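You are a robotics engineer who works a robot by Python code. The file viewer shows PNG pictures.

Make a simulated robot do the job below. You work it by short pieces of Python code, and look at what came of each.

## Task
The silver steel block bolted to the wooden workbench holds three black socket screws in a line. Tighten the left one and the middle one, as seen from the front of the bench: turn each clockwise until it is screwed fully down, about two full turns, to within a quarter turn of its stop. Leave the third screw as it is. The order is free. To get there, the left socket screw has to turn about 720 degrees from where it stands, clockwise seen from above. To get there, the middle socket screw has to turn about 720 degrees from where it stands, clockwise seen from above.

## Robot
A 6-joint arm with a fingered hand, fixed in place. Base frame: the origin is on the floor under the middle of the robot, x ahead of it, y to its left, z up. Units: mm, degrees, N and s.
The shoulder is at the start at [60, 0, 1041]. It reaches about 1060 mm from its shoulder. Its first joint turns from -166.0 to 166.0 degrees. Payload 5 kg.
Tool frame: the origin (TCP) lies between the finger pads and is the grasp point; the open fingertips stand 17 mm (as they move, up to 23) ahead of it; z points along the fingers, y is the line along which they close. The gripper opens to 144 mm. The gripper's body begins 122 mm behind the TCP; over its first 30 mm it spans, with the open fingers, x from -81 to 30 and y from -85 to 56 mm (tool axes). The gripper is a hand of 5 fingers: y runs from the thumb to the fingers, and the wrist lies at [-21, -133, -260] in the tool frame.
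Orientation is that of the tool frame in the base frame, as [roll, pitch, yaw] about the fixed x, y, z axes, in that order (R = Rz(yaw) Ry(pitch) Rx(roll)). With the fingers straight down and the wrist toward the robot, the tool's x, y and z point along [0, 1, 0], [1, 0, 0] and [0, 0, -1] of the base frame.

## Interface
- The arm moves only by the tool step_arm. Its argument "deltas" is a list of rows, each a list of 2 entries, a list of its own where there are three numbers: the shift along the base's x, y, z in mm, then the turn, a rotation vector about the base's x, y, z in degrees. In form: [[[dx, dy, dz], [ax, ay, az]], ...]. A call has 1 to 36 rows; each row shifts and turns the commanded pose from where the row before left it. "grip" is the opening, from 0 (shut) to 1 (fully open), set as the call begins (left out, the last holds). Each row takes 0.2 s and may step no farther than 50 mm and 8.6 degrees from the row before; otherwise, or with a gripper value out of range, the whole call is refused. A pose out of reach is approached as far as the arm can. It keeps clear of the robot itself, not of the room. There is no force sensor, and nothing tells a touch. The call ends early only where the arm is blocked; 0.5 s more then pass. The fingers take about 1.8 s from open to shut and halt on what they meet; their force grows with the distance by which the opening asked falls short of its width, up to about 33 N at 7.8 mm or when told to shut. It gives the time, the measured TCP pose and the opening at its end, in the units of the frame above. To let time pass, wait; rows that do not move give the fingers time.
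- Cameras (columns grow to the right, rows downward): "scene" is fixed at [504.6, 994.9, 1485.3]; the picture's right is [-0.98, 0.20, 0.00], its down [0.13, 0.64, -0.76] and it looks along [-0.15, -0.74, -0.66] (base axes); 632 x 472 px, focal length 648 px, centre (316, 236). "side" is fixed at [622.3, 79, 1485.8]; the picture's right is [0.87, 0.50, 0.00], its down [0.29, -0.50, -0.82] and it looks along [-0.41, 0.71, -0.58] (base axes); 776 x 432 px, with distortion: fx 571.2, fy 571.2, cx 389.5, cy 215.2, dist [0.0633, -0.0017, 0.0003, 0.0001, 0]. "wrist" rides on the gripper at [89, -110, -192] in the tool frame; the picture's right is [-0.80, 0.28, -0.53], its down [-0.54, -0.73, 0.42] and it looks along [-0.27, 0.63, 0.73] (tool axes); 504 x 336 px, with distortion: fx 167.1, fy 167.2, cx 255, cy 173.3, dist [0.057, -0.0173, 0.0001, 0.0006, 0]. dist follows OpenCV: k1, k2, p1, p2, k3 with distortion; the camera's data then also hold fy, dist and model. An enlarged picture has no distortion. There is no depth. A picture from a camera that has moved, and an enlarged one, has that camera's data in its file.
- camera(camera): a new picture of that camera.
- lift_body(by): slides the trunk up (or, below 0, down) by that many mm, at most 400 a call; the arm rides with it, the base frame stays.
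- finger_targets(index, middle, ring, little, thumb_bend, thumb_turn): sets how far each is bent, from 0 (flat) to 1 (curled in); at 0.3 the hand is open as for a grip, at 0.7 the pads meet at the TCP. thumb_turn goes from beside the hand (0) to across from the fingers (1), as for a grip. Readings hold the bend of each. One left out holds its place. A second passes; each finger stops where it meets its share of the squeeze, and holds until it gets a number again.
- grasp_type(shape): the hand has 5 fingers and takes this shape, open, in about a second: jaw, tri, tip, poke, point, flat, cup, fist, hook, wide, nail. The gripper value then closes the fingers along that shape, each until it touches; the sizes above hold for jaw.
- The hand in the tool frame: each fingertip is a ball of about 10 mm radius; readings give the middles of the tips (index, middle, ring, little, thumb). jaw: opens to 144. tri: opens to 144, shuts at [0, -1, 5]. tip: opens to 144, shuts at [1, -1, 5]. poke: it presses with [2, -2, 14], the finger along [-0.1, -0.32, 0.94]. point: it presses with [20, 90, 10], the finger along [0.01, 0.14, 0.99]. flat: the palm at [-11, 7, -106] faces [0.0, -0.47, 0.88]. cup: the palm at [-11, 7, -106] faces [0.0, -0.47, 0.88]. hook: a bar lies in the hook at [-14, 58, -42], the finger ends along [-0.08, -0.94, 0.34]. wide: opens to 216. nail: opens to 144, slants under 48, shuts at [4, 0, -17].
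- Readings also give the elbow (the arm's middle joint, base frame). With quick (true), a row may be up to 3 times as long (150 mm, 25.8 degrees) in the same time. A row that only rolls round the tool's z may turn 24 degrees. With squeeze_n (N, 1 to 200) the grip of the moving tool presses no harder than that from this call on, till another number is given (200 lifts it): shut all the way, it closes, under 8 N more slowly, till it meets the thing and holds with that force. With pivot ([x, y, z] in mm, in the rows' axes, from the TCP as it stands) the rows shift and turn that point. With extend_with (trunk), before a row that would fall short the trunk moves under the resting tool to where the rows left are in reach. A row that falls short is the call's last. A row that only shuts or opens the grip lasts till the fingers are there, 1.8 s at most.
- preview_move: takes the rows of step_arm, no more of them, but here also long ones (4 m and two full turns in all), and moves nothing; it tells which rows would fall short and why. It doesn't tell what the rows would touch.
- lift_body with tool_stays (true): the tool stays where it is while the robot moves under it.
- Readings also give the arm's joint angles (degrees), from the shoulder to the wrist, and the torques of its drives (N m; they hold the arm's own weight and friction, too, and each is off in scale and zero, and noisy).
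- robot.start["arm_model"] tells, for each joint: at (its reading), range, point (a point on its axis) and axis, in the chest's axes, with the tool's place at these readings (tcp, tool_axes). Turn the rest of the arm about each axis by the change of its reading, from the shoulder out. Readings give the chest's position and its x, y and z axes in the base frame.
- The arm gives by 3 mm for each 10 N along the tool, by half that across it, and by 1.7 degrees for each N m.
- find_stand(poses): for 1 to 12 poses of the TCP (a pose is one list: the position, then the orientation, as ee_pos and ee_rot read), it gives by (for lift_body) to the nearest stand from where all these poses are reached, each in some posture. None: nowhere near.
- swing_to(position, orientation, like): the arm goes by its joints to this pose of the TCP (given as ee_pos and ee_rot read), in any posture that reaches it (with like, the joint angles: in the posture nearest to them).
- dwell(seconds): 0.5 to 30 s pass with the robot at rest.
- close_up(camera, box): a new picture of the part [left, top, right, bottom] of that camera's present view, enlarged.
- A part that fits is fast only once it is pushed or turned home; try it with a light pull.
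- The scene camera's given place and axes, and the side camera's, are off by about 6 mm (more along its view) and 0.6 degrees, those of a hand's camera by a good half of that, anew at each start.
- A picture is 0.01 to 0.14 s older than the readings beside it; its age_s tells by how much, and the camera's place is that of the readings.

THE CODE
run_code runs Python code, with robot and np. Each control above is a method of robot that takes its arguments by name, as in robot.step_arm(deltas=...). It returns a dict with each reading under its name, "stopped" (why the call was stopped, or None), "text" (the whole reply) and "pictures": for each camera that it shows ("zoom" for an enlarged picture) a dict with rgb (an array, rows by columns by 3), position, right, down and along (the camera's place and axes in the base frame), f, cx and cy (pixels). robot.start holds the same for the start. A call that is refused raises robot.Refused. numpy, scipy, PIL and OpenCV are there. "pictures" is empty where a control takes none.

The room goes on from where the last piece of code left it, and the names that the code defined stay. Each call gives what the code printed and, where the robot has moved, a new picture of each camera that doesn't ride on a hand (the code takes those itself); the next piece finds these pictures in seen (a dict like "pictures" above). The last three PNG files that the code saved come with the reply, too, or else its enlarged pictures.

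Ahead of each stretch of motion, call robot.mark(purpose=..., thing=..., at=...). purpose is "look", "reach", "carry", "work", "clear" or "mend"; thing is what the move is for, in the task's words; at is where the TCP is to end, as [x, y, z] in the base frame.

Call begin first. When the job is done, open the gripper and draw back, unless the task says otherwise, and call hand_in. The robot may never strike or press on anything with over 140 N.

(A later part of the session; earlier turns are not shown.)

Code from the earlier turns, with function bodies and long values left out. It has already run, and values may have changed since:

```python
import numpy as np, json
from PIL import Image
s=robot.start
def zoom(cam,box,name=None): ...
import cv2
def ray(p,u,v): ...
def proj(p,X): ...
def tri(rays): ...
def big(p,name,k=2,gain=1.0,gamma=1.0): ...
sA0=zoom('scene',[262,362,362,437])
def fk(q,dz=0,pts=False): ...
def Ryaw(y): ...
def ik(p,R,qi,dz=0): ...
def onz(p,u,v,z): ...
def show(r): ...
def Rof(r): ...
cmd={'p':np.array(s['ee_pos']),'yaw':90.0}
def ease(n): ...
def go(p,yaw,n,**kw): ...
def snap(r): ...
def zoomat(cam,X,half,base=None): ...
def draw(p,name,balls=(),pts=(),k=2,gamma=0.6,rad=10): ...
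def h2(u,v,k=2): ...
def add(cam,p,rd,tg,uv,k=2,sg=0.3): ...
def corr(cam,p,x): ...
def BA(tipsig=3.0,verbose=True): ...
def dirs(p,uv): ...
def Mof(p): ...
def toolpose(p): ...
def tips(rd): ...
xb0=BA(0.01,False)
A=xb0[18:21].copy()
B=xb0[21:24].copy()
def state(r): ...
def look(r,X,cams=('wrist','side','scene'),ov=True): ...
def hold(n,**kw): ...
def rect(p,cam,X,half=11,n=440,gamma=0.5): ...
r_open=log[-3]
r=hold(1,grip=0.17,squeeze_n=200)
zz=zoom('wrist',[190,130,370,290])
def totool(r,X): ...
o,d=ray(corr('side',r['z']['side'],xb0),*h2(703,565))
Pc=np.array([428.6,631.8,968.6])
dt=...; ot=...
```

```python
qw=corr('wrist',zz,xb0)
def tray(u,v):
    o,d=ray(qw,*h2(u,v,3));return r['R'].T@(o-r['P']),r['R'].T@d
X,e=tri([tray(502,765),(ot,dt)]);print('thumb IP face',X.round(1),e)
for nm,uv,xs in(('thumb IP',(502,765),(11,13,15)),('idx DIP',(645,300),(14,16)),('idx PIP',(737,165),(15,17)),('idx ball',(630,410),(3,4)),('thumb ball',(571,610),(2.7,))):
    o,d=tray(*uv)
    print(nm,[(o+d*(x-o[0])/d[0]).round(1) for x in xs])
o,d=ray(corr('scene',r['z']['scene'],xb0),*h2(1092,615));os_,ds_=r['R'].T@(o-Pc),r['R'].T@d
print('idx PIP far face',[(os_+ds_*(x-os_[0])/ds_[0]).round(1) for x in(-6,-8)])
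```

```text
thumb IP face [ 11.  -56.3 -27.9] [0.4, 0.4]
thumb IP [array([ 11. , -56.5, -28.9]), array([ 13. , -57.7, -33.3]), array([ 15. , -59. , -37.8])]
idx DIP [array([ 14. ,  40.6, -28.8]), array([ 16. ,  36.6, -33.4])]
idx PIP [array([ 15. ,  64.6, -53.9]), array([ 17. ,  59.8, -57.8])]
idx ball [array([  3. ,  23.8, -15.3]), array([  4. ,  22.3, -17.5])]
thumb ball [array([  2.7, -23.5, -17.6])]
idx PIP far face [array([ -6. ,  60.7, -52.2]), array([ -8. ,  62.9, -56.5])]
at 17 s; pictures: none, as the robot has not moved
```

```python
OFF=np.array([3.5,0.0,0.0])
def tcp_for(S,yaw,z):
    p=S-Ryaw(yaw)@OFF;return np.array([p[0],p[1],z])
robot.mark(purpose='reach',thing='left socket screw',at=[432,633,925])
r=go(tcp_for(A,194,924.0),194,7);state(r);look(r,A,('wrist','side'))
```

```text
{'t': 19.1, 'stopped': None, 'ee_pos': [430.6, 633.6, 924.6], 'ee_rot': [-180.0, -0.2, -166.0], 'grip_width': 24.8, 'bend': [0.72, 0.93, 0.95, 0.96, 0.48, 1.0], 'fingertips': [[4.5, 23.2, -16.2], [-12.7, -6.2, -67.4], [-34.9, -9.7, -77.7], [-52.2, -11.8, -88.3], [2.7, -23.5, -17.5]], 'joint angles': [-50.1, 40.7, 0.0, 68.3, 20.3, 62.8, -88.9], 'joint torques': [1.97, -36.16, -2.52, -16.16, 1.88, -0.59, 0.18], 'chest position': [-0.2, 2.0, 1040.4]}
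TCP [432.4 633.1 926.1] [-179.8   -0.2 -166. ] cmd [432.2 633.1 924. ] idx [422.4 654.6 942.3] thumb [435.5 609.7 943.7]
at 19 s; pictures: scene, side, z1.png, z2.png
```

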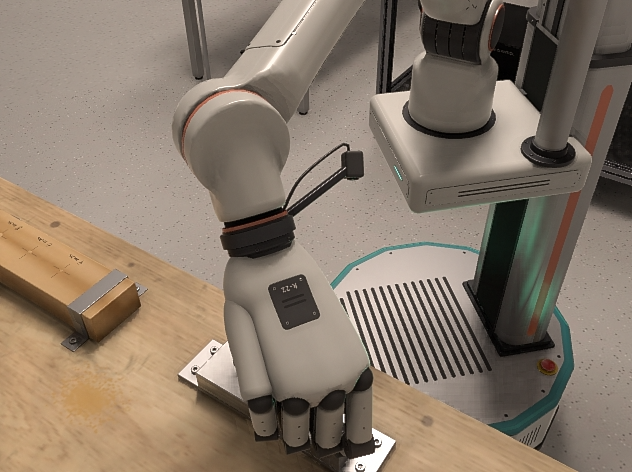

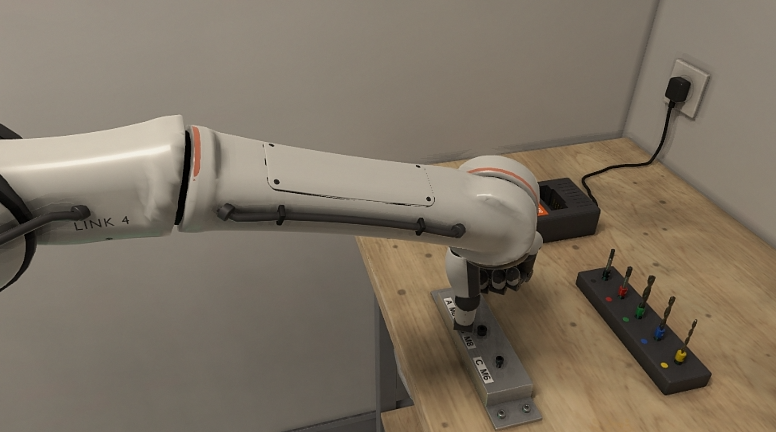

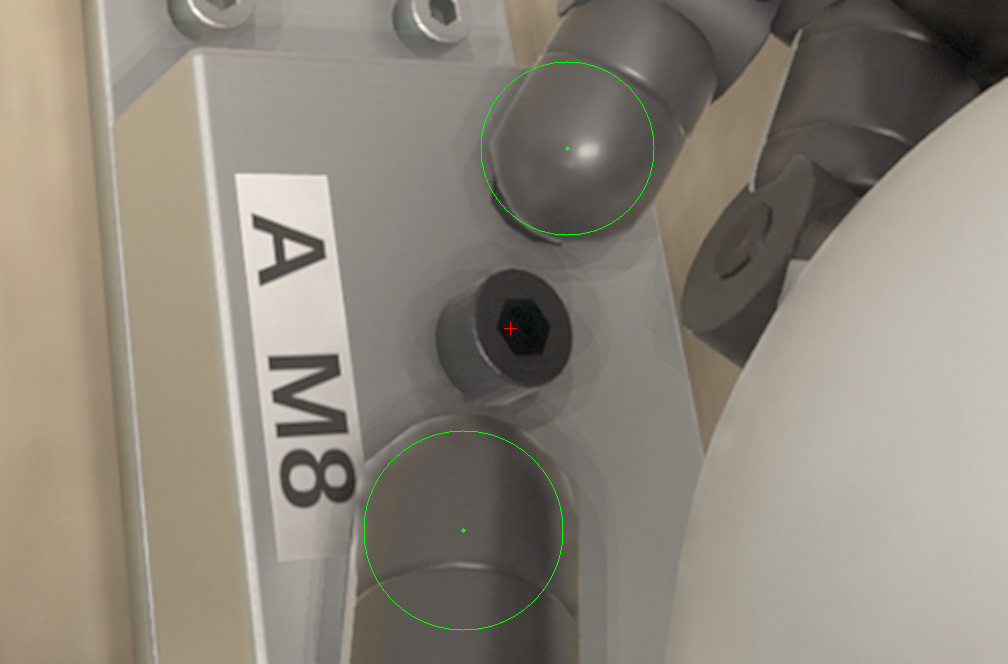

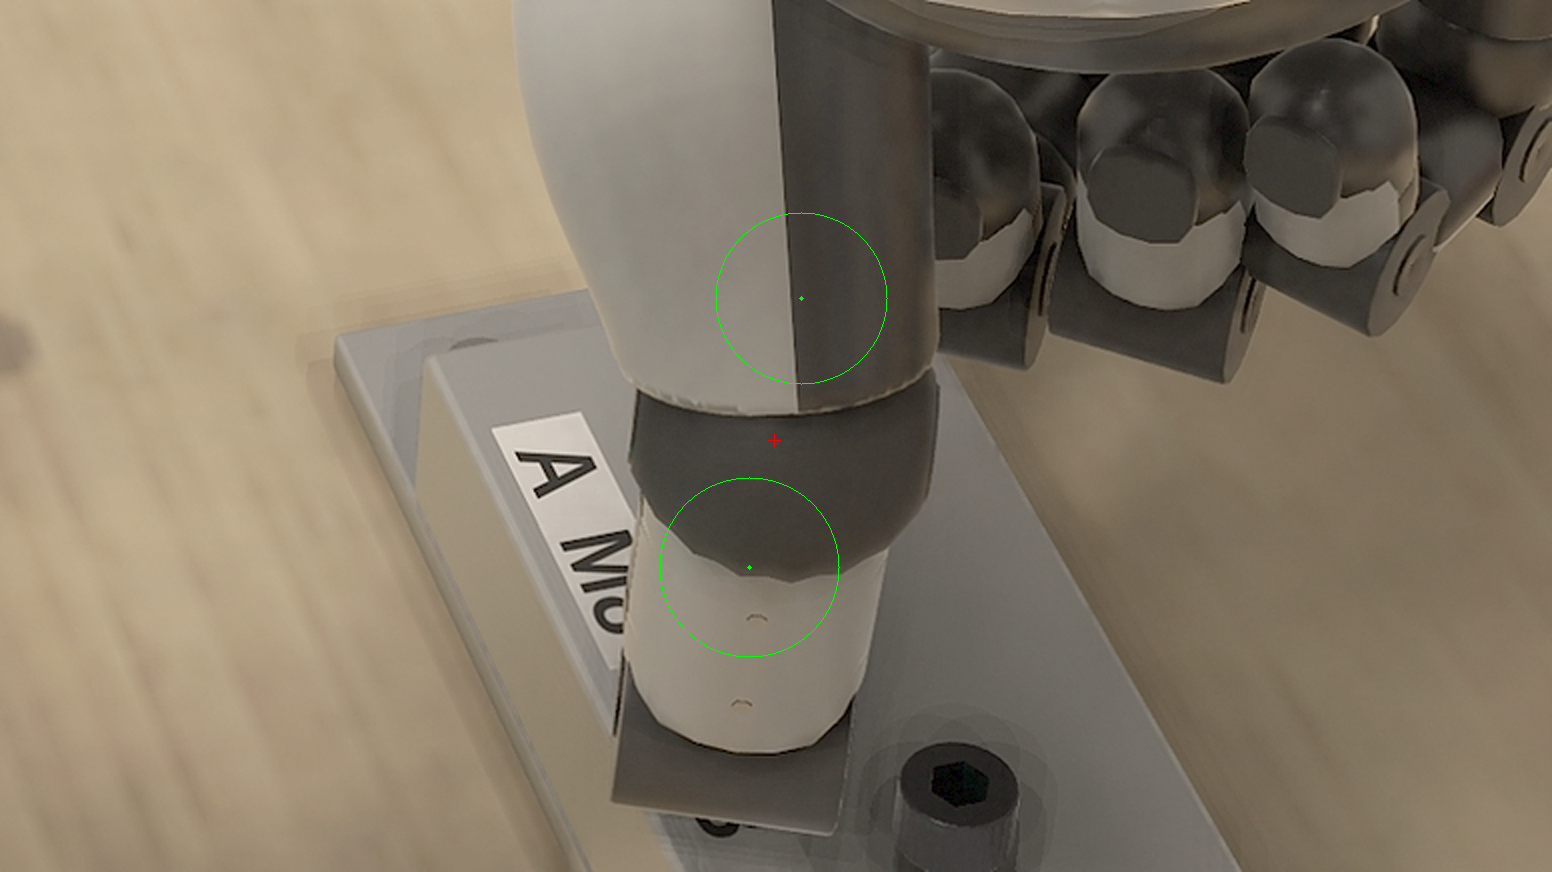

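```python
r=go(tcp_for(A,194,919.5),194,2);state(r)
r=hold(1,grip=0.0,squeeze_n=200);state(r);look(r,A,('wrist','side'),ov=False)
```

```text
{'t': 19.9, 'stopped': None, 'ee_pos': [431.4, 634.2, 924.9], 'ee_rot': [180.0, -0.2, -165.8], 'grip_width': 25.7, 'bend': [0.72, 0.93, 0.95, 0.96, 0.48, 1.0], 'fingertips': [[4.4, 21.4, -18.2], [-12.7, -6.2, -67.4], [-34.9, -9.7, -77.7], [-52.2, -11.8, -88.3], [3.2, -23.0, -17.1]], 'joint angles': [-50.1, 40.9, 0.0, 68.3, 20.7, 62.5, -89.2], 'joint torques': [3.17, -31.84, -2.29, -14.27, 0.89, -0.69, 0.07], 'chest position': [-0.5, 1.8, 1040.4]}
TCP [431.5 633.  924.7] [ 1.799e+02 -1.000e-01 -1.659e+02] cmd [432.2 633.1 919.5] idx [422.1 652.7 943. ] thumb [434.1 609.9 941.8]
{'t': 20.6, 'stopped': None, 'ee_pos': [431.7, 634.2, 924.9], 'ee_rot': [180.0, -0.2, -165.9], 'grip_width': 14.4, 'bend': [0.74, 0.93, 0.95, 0.96, 0.53, 1.0], 'fingertips': [[5.0, 16.3, -16.0], [-12.7, -6.2, -67.4], [-34.9, -9.7, -77.7], [-52.2, -11.8, -88.3], [2.5, -19.0, -18.5]], 'joint angles': [-50.0, 40.9, 0.0, 68.3, 20.7, 62.5, -89.1], 'joint torques': [3.32, -31.41, -2.51, -14.26, 0.7, -0.5, 0.06], 'chest position': [-0.4, 1.9, 1040.4]}
TCP [431.9 633.  924.8] [ 1.799e+02 -1.000e-01 -1.659e+02] cmd [432.2 633.1 919.5] idx [423.1 647.6 940.8] thumb [434.1 614.  943.2]
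at 21 s; pictures: scene, side, z1.png, z2.png
```

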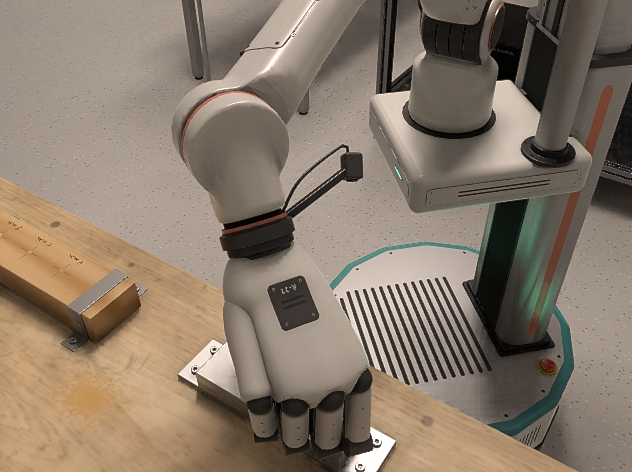

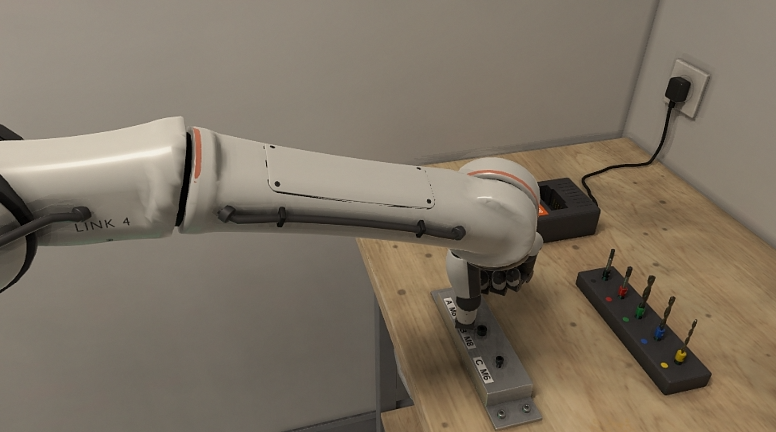

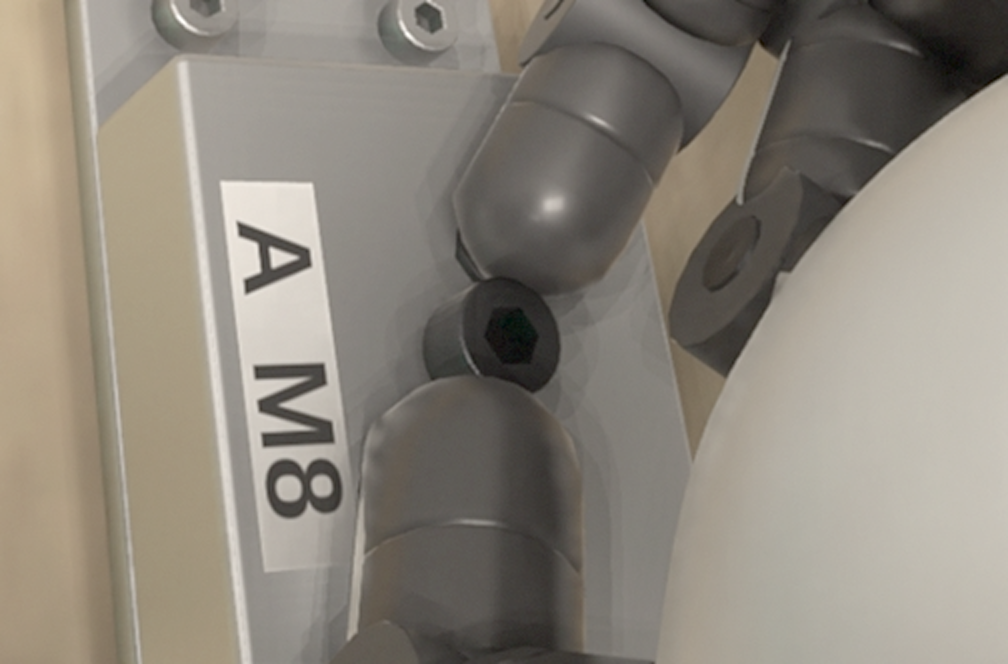

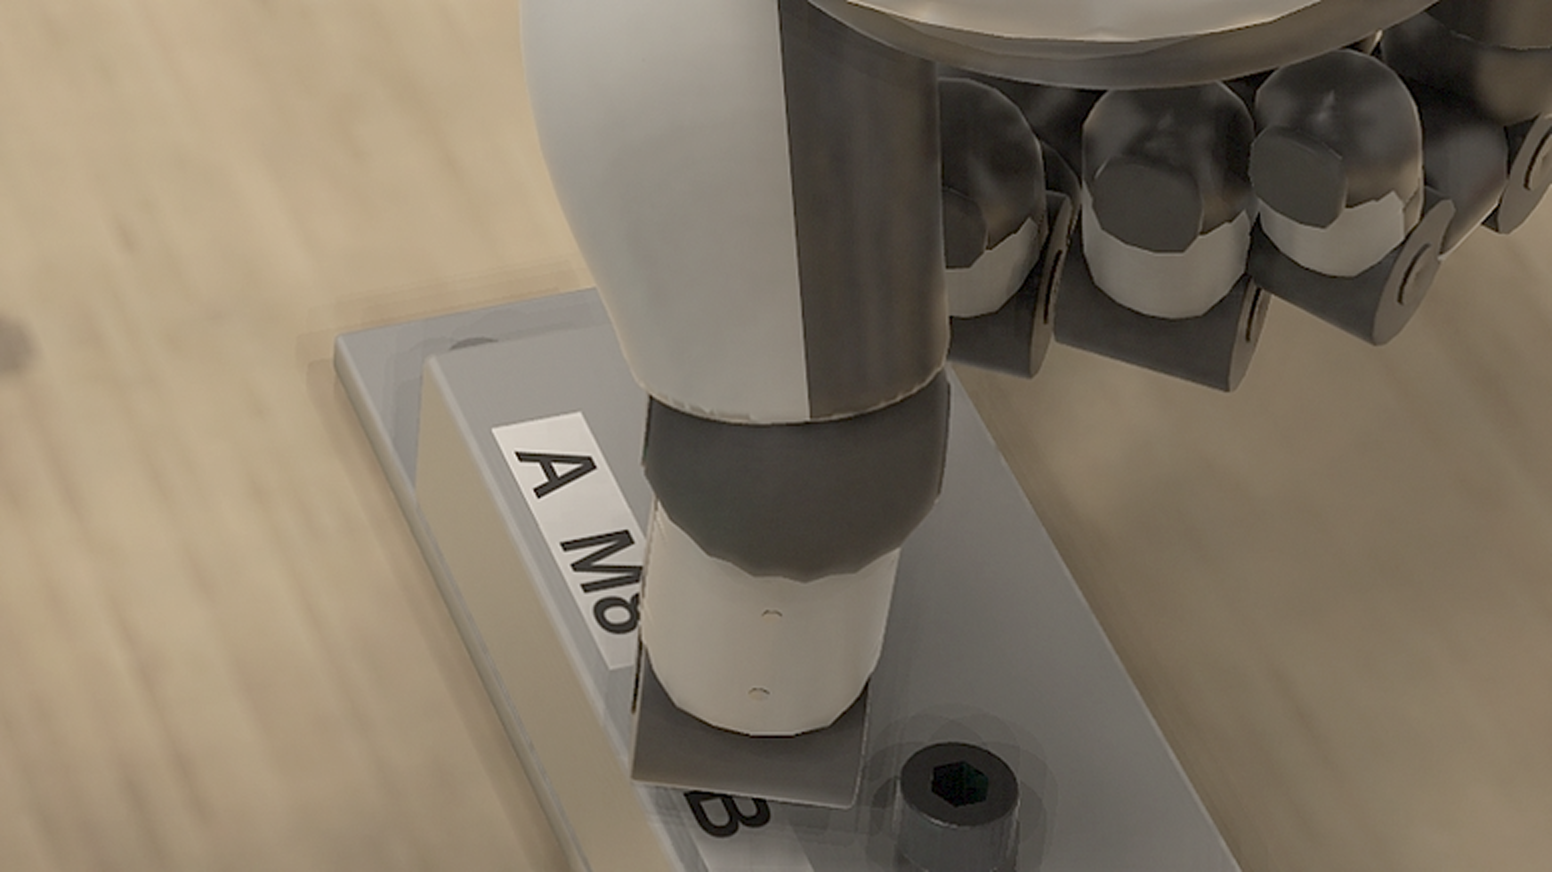

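```python
def turn(S,yaw1,z0,z1,n,lead=0,**kw):
    y0=cmd['yaw'];w=np.r_[0,np.cumsum(ease(n))];rows=[[[0,0,0],[0,0,0]]]*lead;p=cmd['p'].copy();y=y0
    e0=p-tcp_for(S,y0,z0)
    for t in w[1:]:
        yy=y0+(yaw1-y0)*t;pp=tcp_for(S,yy,z0+(z1-z0)*t)+e0*max(0,1-4*t)
        rows.append([list(map(float,pp-p)),[0,0,float(yy-y)]]);p,y=pp,yy
    r=robot.step_arm(deltas=rows,**kw);cmd['p']=p;cmd['yaw']=y;show(r);return r
from scipy import ndimage as ndi
def hexang(p,cam,X):
    # angle (deg, mod 60, anticlockwise from +x) of a socket corner, by edge fit in the rectified view
    im=cv2.cvtColor(rect(p,cam,X,8,320),cv2.COLOR_RGB2GRAY).astype(float);im=ndi.gaussian_filter(im,1.5);k=20
    best=(-1e9,)
    t=np.linspace(-1.3,1.3,7)
    def score(cx,cy,a):
        th=np.radians(a+30+60*np.arange(6))[:,None];sc=0
        for rr,sg in((3.3,1),(2.7,-1)):
            x=cx+rr*np.cos(th)-t*np.sin(th);y=cy+rr*np.sin(th)+t*np.cos(th)
            sc=sc+sg*ndi.map_coordinates(im,[159.5-y*k,159.5+x*k],order=1)
        return np.clip(sc,-25,25).mean()
    for cx in np.arange(-2.4,2.5,.4):
        for cy in np.arange(-2.4,2.5,.4):
            for a in range(0,60,6):
                sc=score(cx,cy,a)
                if sc>best[0]: best=(sc,cx,cy,a)
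    from scipy.optimize import minimize
    def score2(x):
        cx,cy,a=x;a=a*10;th=np.radians(a+30+60*np.arange(6))[:,None];sc=0;t=np.linspace(-1.55,1.55,11)
        for rr,sg in((3.2,1),(2.85,-1)):
            X_=cx+rr*np.cos(th)-t*np.sin(th);Y_=cy+rr*np.sin(th)+t*np.cos(th)
            sc=sc+sg*ndi.map_coordinates(im,[159.5-Y_*k,159.5+X_*k],order=1)
        return -sc.mean()
    x0=np.array([best[1],best[2],best[3]/10])
    o=minimize(score2,x0,method='Nelder-Mead',options=dict(initial_simplex=np.vstack([x0,x0+np.eye(3)*.25])))
    return round(o.x[2]*10%60,1),o.x[:2].round(1),round(-o.fun,1)
r_pre=r
print('start',hexang(sA0,'scene',A),hexang(sA0,'scene',B),hexang(r_open['z']['wrist'],'wrist',A),hexang(r_pre['z']['wrist'],'wrist',A))
robot.mark(purpose='work',thing='left socket screw',at=[432,632,924])
r=turn(A,169,919.5,919.5,6,lead=2);state(r);look(r,A,('wrist','side'),ov=False)
print(hexang(r['z']['wrist'],'wrist',A))
Image.fromarray(np.hstack([rect(r_pre['z']['wrist'],'wrist',A),rect(r['z']['wrist'],'wrist',A)])).save('z3.png')
```

```text
start (np.float64(44.8), array([-0., -0.]), np.float64(126.5)) (np.float64(44.7), array([ 0.1, -0. ]), np.float64(123.5)) (np.float64(45.2), array([0.1, 0.7]), np.float64(36.3)) (np.float64(44.3), array([0. , 0.6]), np.float64(27.9))
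{'t': 22.6, 'stopped': None, 'ee_pos': [431.3, 632.9, 923.4], 'ee_rot': [179.8, -0.4, 169.0], 'grip_width': 7.9, 'bend': [0.74, 0.96, 0.98, 0.99, 0.53, 1.0], 'fingertips': [[4.8, 13.3, -16.8], [-11.5, -3.5, -73.2], [-34.9, -8.5, -83.7], [-51.3, -11.3, -93.4], [3.3, -14.0, -18.4]], 'joint angles': [-53.3, 33.0, 0.0, 81.0, 17.5, 40.4, -54.7], 'joint torques': [2.41, -30.05, -2.18, -13.46, 0.21, -1.45, 0.15], 'chest position': [-0.6, 1.8, 1040.4]}
TCP [431.6 632.2 923.4] [179.8  -0.4 169. ] cmd [432.3 631.6 919.5] idx [429.5 646.1 940.3] thumb [425.8 619.  941.8]
(np.float64(12.5), array([2.6, 0.3]), np.float64(17.4))
at 23 s; pictures: scene, side, z1.png, z2.png, z3.png
```

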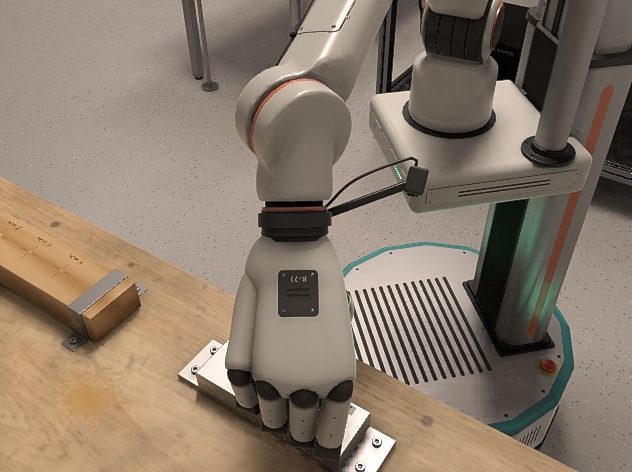

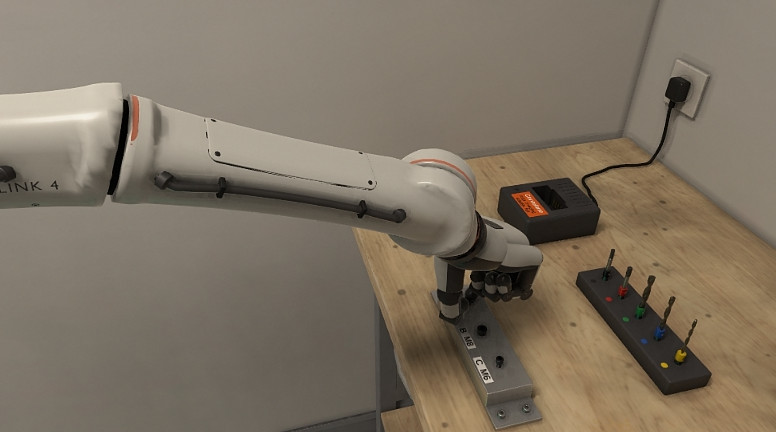

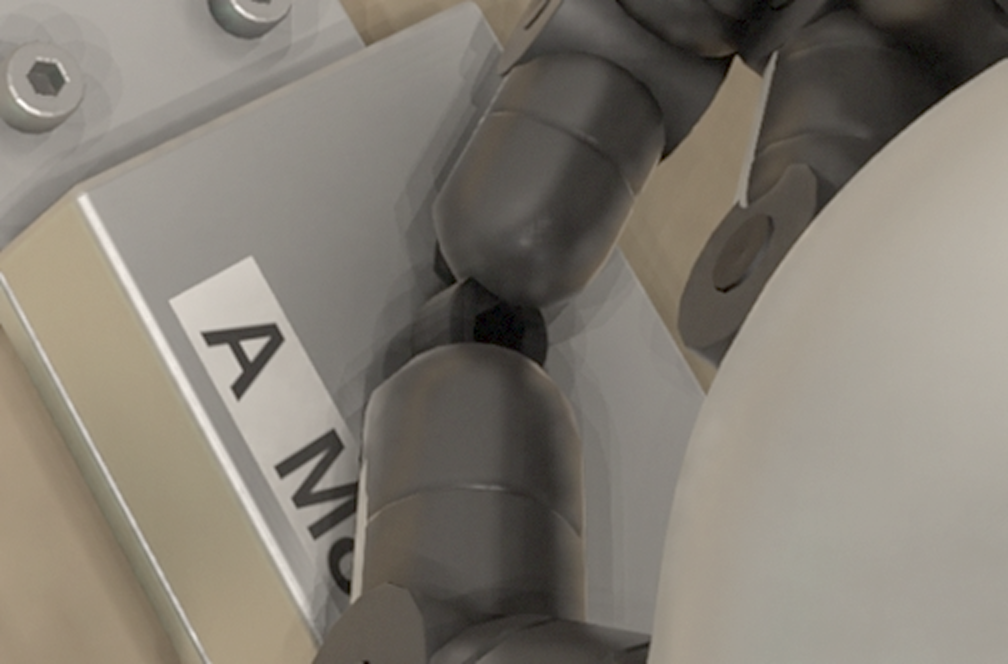

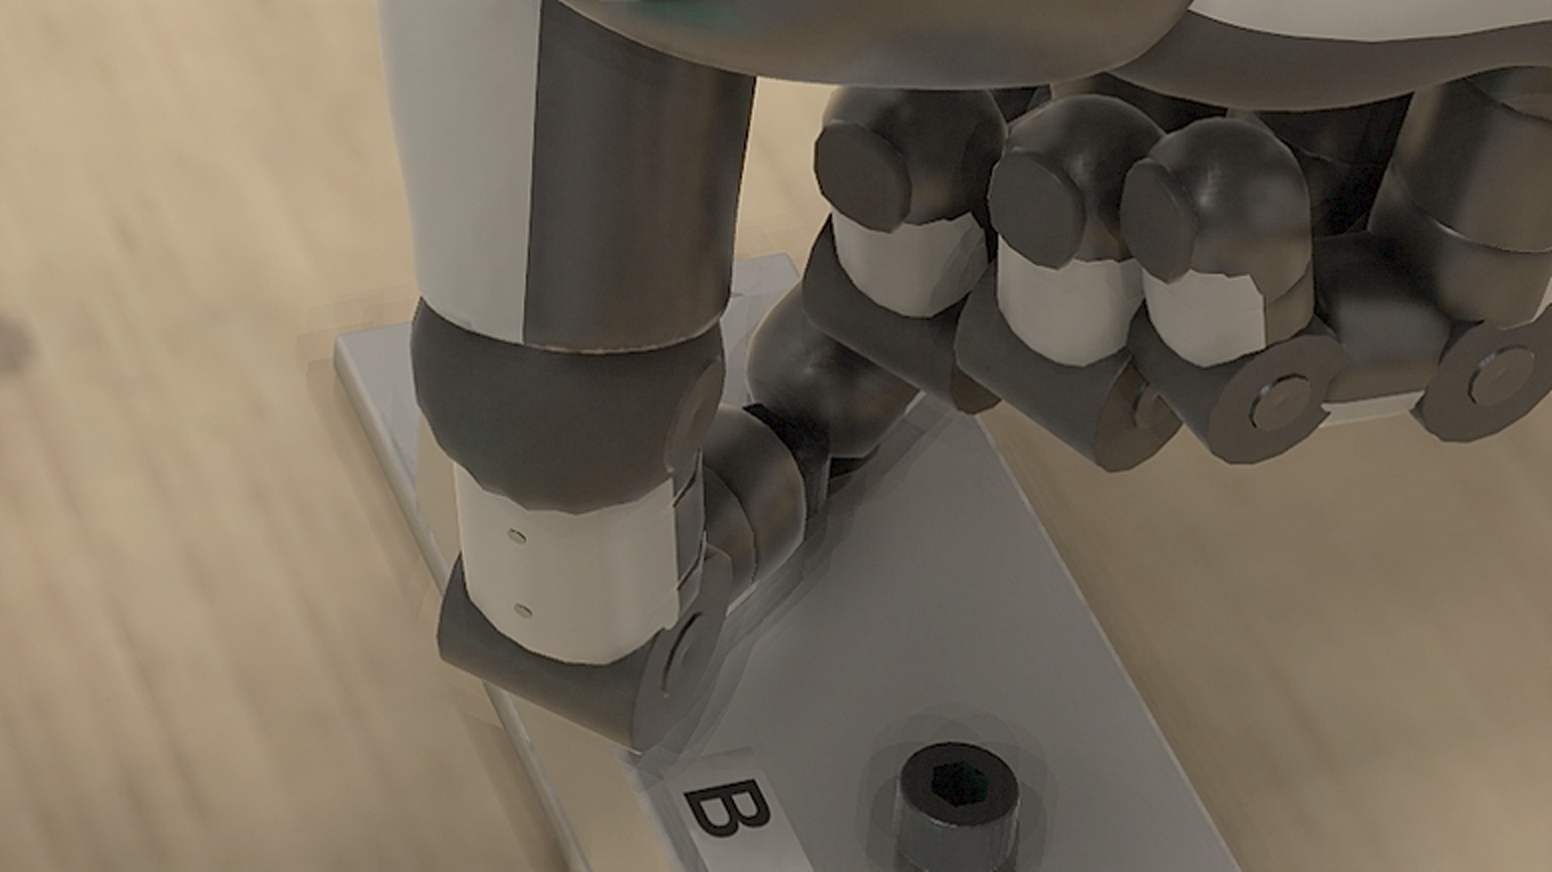

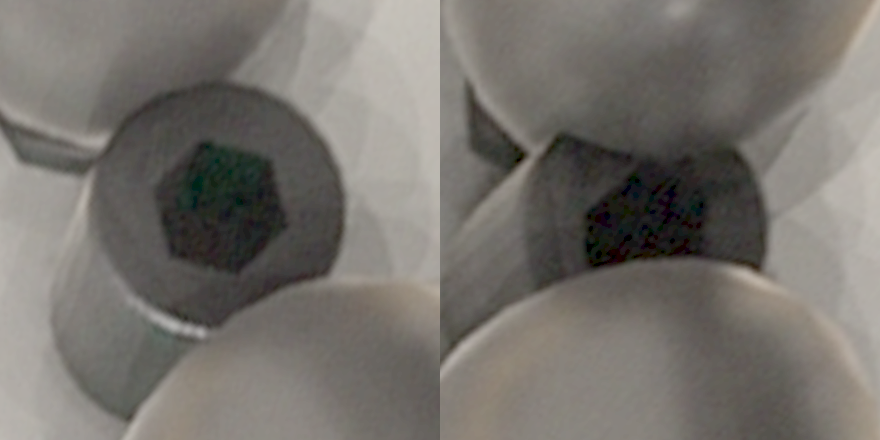

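```python
r1=r
r=turn(A,124,919.5,919.4,9);state(r);look(r,A,('wrist','side'),ov=False)
def enh(im):
    g=cv2.cvtColor(im,cv2.COLOR_RGB2GRAY).astype(float);g=ndi.gaussian_filter(g,2)
    c=g[140:300,140:300];lo=np.percentile(c,2);hi=lo+70
    return np.dstack([np.clip((g-lo)/(hi-lo),0,1)*255]*3).astype(np.uint8)
def spokes(im,a=None):
    return im
Image.fromarray(np.hstack([enh(rect(r1['z']['wrist'],'wrist',A)),enh(rect(r['z']['wrist'],'wrist',A)),enh(rect(r['z']['side'],'side',A))])).save('z3.png')
```

```text
{'t': 24.7, 'stopped': None, 'ee_pos': [430.5, 629.3, 923.2], 'ee_rot': [179.9, -0.3, 124.2], 'grip_width': 7.9, 'bend': [0.74, 0.97, 0.99, 1.0, 0.53, 1.0], 'fingertips': [[4.8, 13.3, -16.8], [-12.7, -5.9, -75.7], [-35.4, -8.3, -85.9], [-52.0, -9.7, -94.1], [3.3, -15.0, -19.2]], 'joint angles': [-63.0, 30.2, 0.0, 85.3, -40.6, 40.1, 39.2], 'joint torques': [2.24, -27.94, -2.14, -13.1, -0.85, -0.77, 0.02], 'chest position': [-0.7, 2.1, 1040.4]}
TCP [430.2 630.4 924.4] [179.9  -0.3 124.2] cmd [430.8 629.4 919.4] idx [438.5 641.7 941.2] thumb [415.9 624.6 943.6]
at 25 s; pictures: scene, side, z1.png, z2.png, z3.png
```

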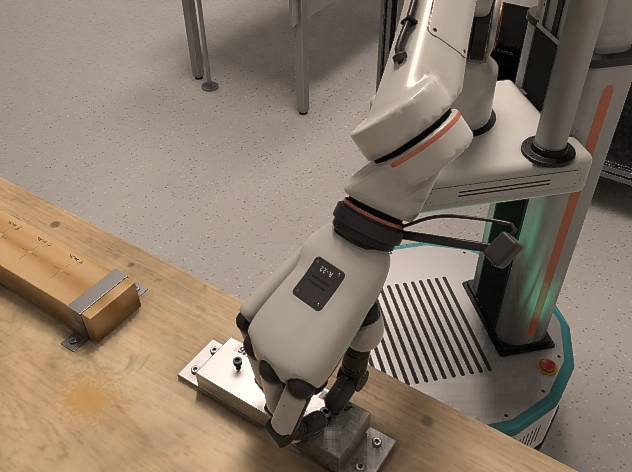

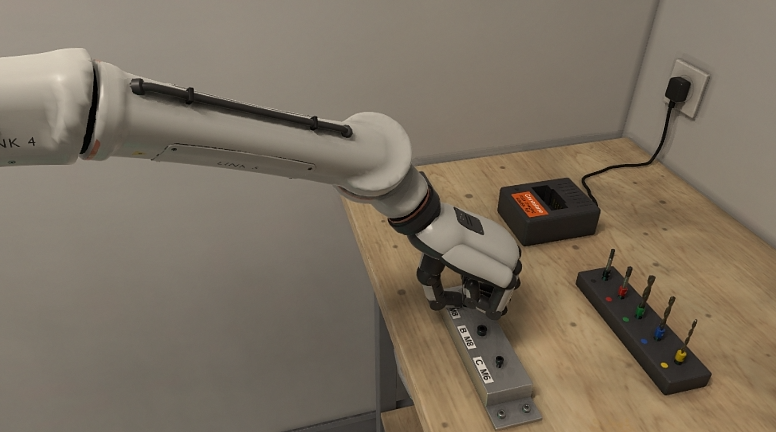

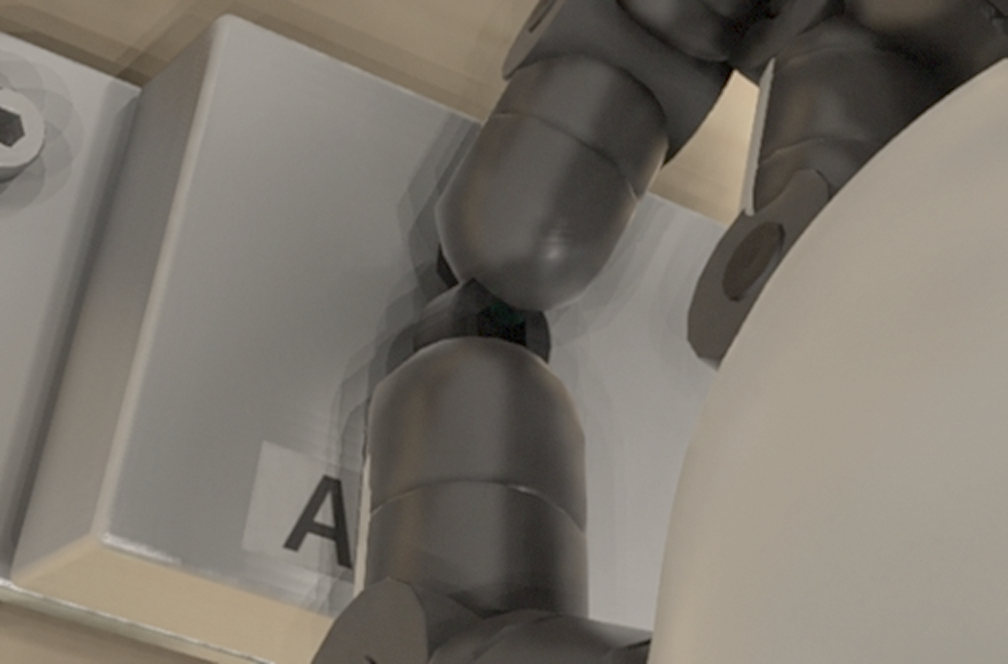

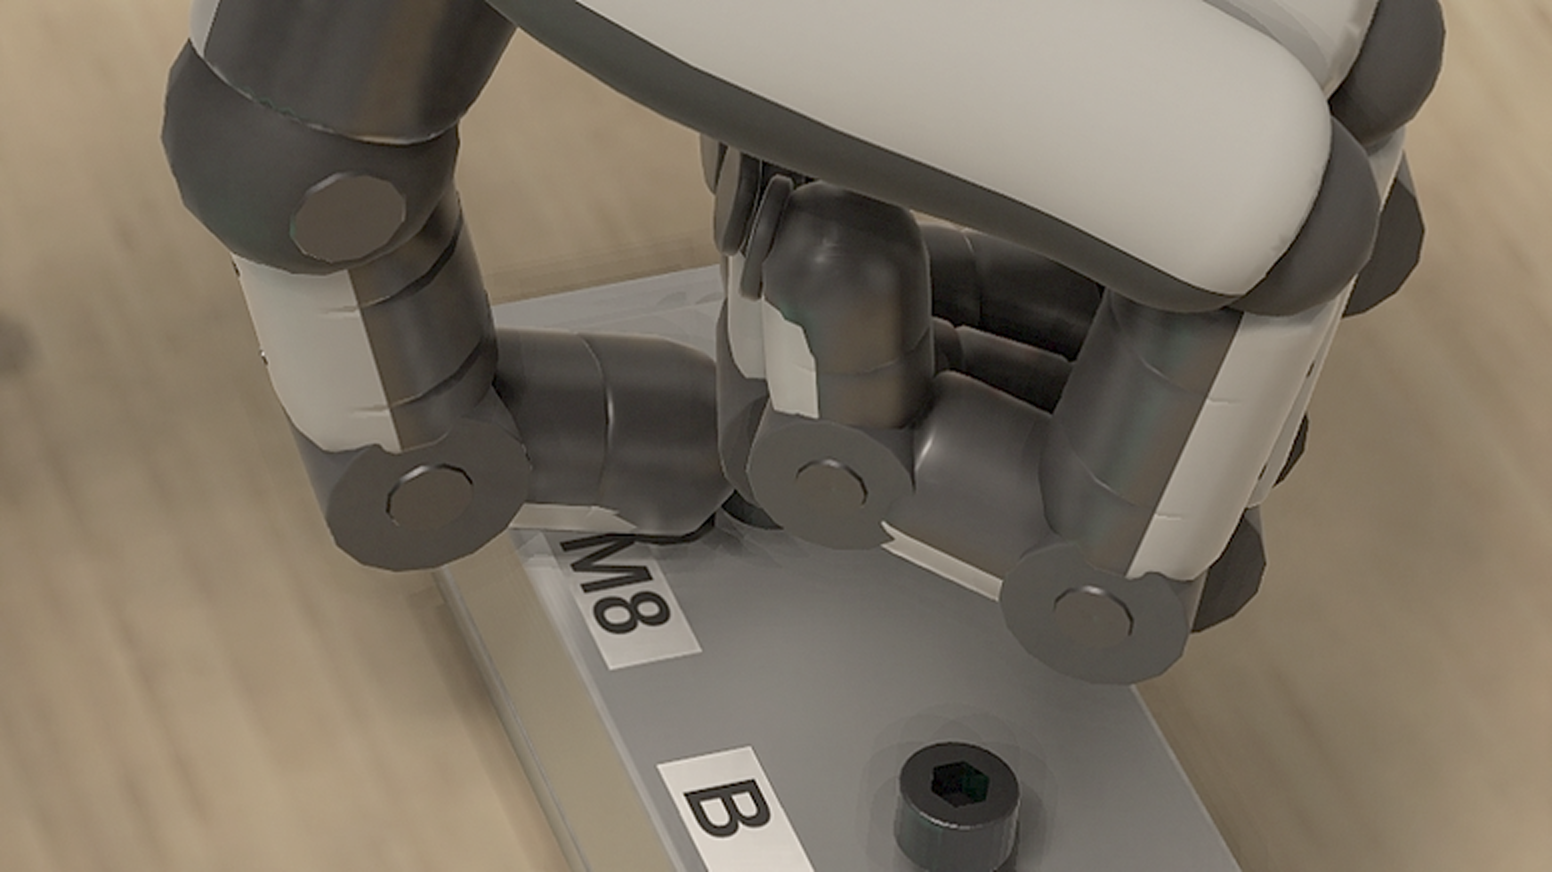

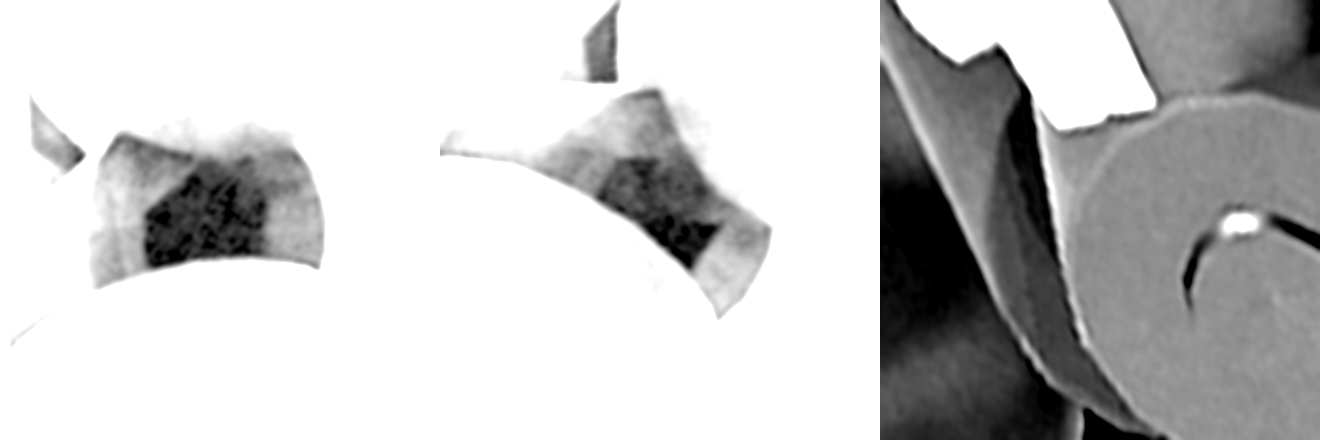

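```python
r2=r
def ease(n):
    w=np.ones(n)
    if n>=5: w[0]=w[-1]=0.55
    return w/w.sum()
r=turn(A,56,919.4,919.2,9);state(r);look(r,A,('wrist','scene'),ov=False)
Image.fromarray(np.hstack([enh(rect(r2['z']['wrist'],'wrist',A)),enh(rect(r['z']['wrist'],'wrist',A)),rect(r['z']['scene'],'scene',A)])).save('z3.png')
```

```text
{'t': 27.1, 'stopped': None, 'ee_pos': [425.7, 630.1, 923.3], 'ee_rot': [179.7, -0.4, 56.0], 'grip_width': 7.8, 'bend': [0.74, 0.97, 0.99, 1.0, 0.53, 1.0], 'fingertips': [[5.2, 12.1, -17.1], [-12.7, -5.9, -75.7], [-35.4, -8.3, -85.9], [-52.2, -9.5, -95.5], [3.3, -15.0, -19.2]], 'joint angles': [-70.5, 55.1, 0.0, 43.9, -71.8, 110.8, 71.4], 'joint torques': [1.66, -33.13, -1.92, -12.38, -1.44, -0.78, 0.07], 'chest position': [-0.2, 1.7, 1040.7]}
TCP [426.2 630.2 923.3] [179.9  -0.5  55.9] cmd [426.9 629.4 919.2] idx [439.  627.7 940.4] thumb [415.5 641.3 942.5]
at 27 s; pictures: scene, side, z1.png, z2.png, z3.png
```

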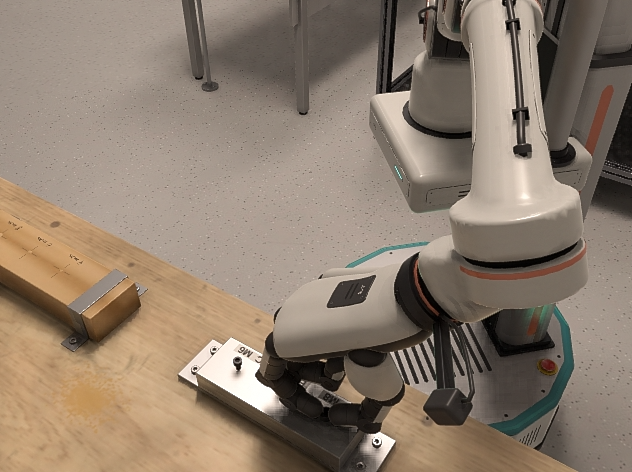

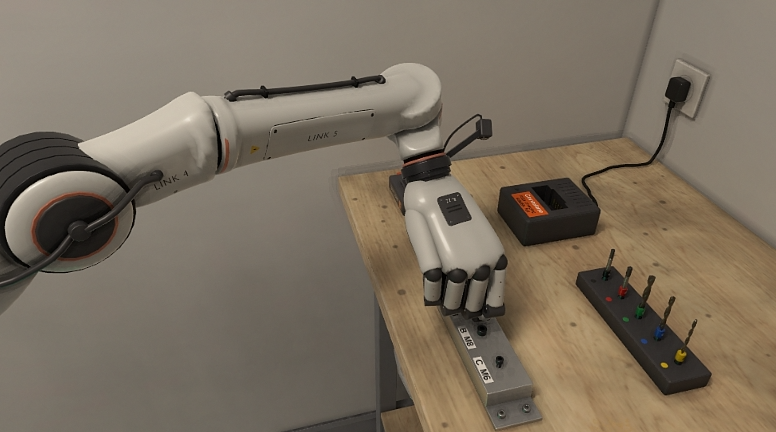

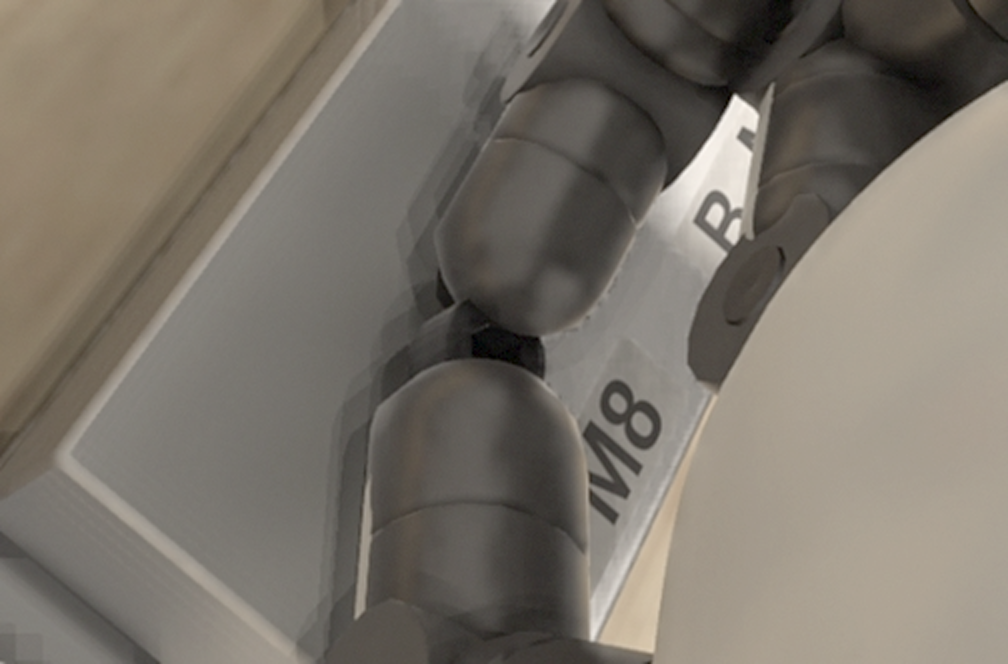

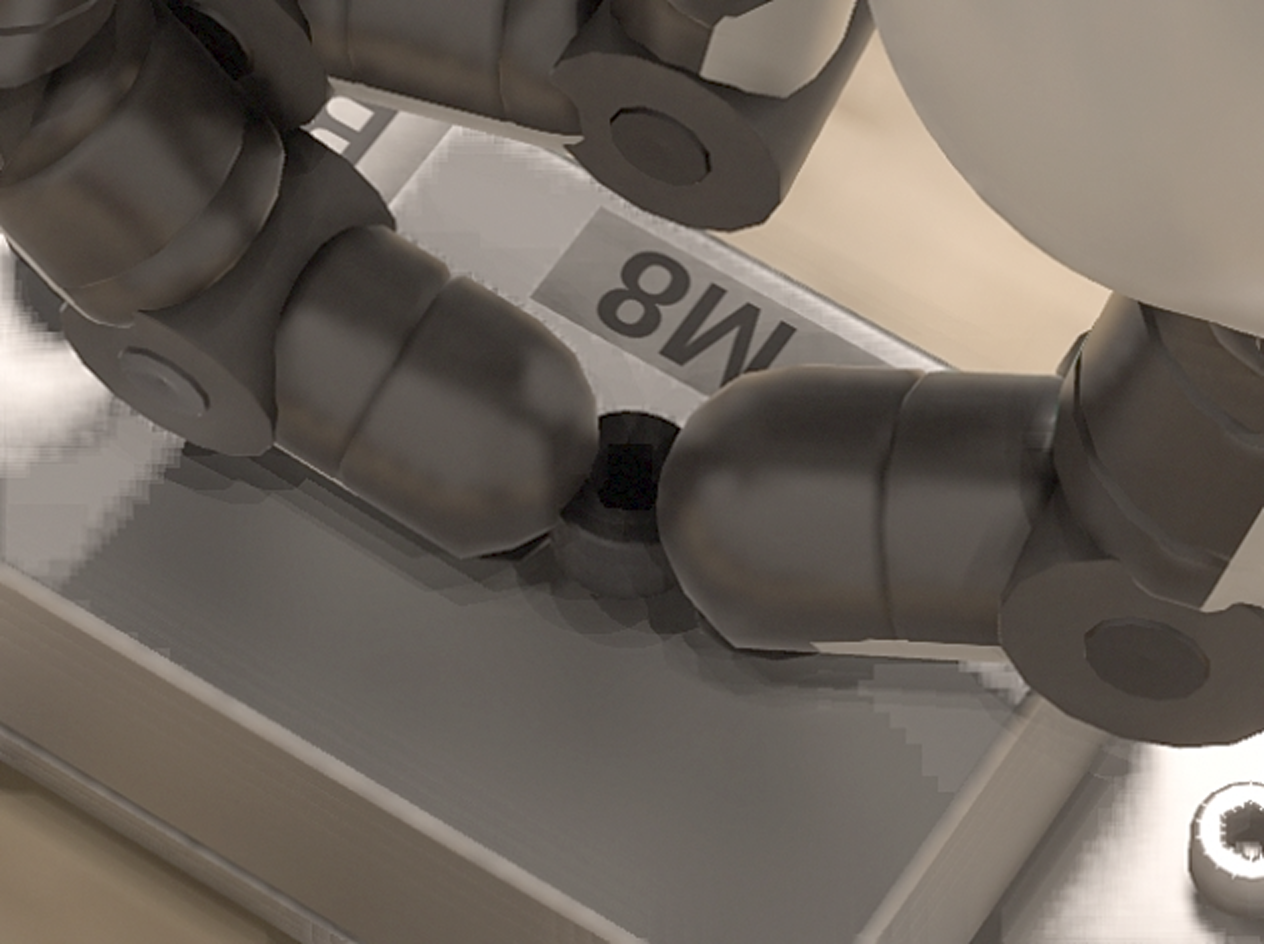

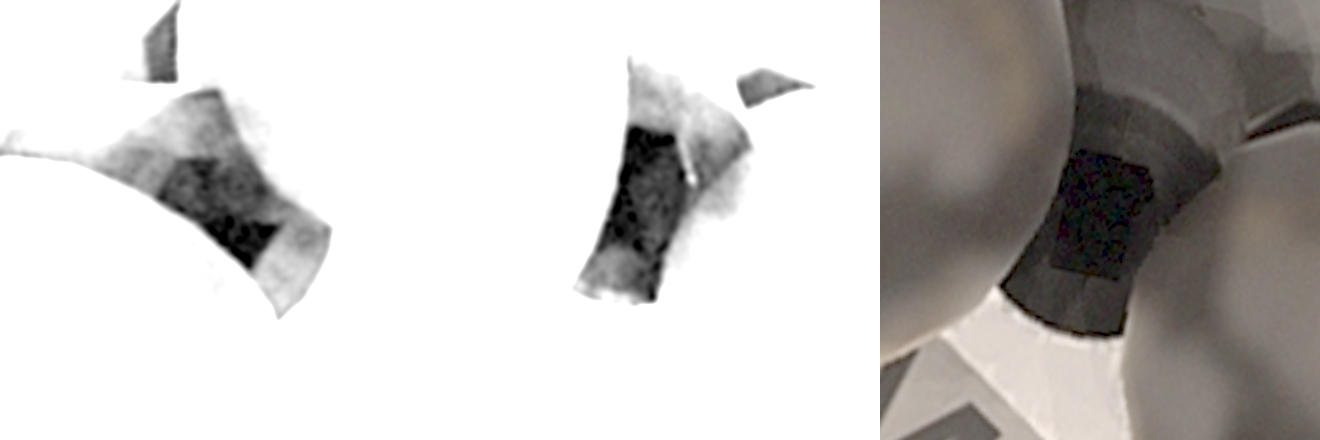

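```python
def rows_to(S,pts):
    rows=[];p=cmd['p'].copy();y=cmd['yaw']
    for yy,z in pts:
        pp=tcp_for(S,yy,z);rows.append([list(map(float,pp-p)),[0,0,float(yy-y)]]);p,y=pp,yy
    cmd['p'],cmd['yaw']=p,y;return rows
def windback(S,yaw1,zlow,zup=928.5,grip=0.165):
    y0=cmd['yaw'];n=int(np.ceil(abs(yaw1-y0)/8.4+0.9));w=np.cumsum(ease(n))
    pts=[(y0,cmd['p'][2]+3),(y0,zup-2)]
    zs=[zup]*n;zs[-2]=zup-2.5;zs[-1]=(zup+zlow)/2-1.5
    pts+=[(y0+(yaw1-y0)*t,z) for t,z in zip(w,zs)]+[(yaw1,zlow)]
    r=robot.step_arm(deltas=rows_to(S,pts),grip=grip);show(r);return state(r)
def stroke(S,yaw1,z0,z1,lead=4):
    n=int(np.ceil(abs(yaw1-cmd['yaw'])/8.4+0.9))
    r=turn(S,yaw1,z0,z1,n,lead=lead,grip=0.0);return state(r)
def zoom_only(r,X,c):
    base=corr(c,r['w'] if c=='wrist' else s['pictures'][c],xb0)
    return zoomat(c,X,{'wrist':42,'side':64,'scene':52}[c],base)
robot.mark(purpose='work',thing='left socket screw',at=[427,629,923])
ra=windback(A,194,919.3);pa=zoom_only(ra,A,'wrist');print('hex before',hexang(pa,'wrist',A-[0,0,.4]))
r=stroke(A,56,919.3,919.0);look(r,A,('wrist','scene'),ov=False)
Image.fromarray(np.hstack([rect(pa,'wrist',A),rect(r['z']['scene'],'scene',A),rect(sA0,'scene',A)])).save('z3.png')
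```

```text
{'t': 31.7, 'stopped': None, 'ee_pos': [432.1, 634.7, 923.0], 'ee_rot': [179.8, 0.0, -166.0], 'grip_width': 24.1, 'bend': [0.72, 0.93, 0.95, 0.96, 0.48, 1.0], 'fingertips': [[4.0, 22.2, -15.9], [-12.4, -4.9, -67.1], [-35.2, -9.6, -79.2], [-52.7, -12.0, -88.3], [3.0, -23.1, -17.6]], 'joint angles': [-50.1, 40.8, 0.0, 68.4, 20.9, 62.3, -89.2], 'joint torques': [2.93, -31.67, -2.72, -14.28, 0.94, -0.62, 0.12], 'chest position': [0.2, 1.5, 1040.8]}
TCP [433.2 633.4 924.1] [ 1.798e+02 -1.000e-01 -1.660e+02] cmd [432.2 633.1 919.3] idx [424.  653.9 940.1] thumb [435.9 610.2 941.6]
hex before (np.float64(45.5), array([ 0.9, -0.3]), np.float64(33.2))
{'t': 37.2, 'stopped': None, 'ee_pos': [424.9, 627.1, 924.7], 'ee_rot': [-179.8, -0.5, 56.3], 'grip_width': 6.6, 'bend': [0.75, 0.97, 0.99, 1.0, 0.54, 1.0], 'fingertips': [[5.4, 11.5, -17.2], [-12.2, -4.4, -76.6], [-35.6, -7.1, -87.3], [-50.6, -10.0, -94.4], [3.0, -14.6, -18.8]], 'joint angles': [-70.4, 54.8, 0.0, 44.6, -71.2, 110.2, 71.5], 'joint torques': [2.75, -35.41, -2.64, -14.43, -1.82, -1.13, 0.11], 'chest position': [-0.4, 1.5, 1040.7]}
TCP [425.3 628.4 923.1] [-179.8   -0.4   56.1] cmd [426.9 629.4 919. ] idx [437.9 626.3 940.2] thumb [414.9 638.9 941.9]
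at 37 s; pictures: scene, side, z1.png, z2.png, z3.png
```

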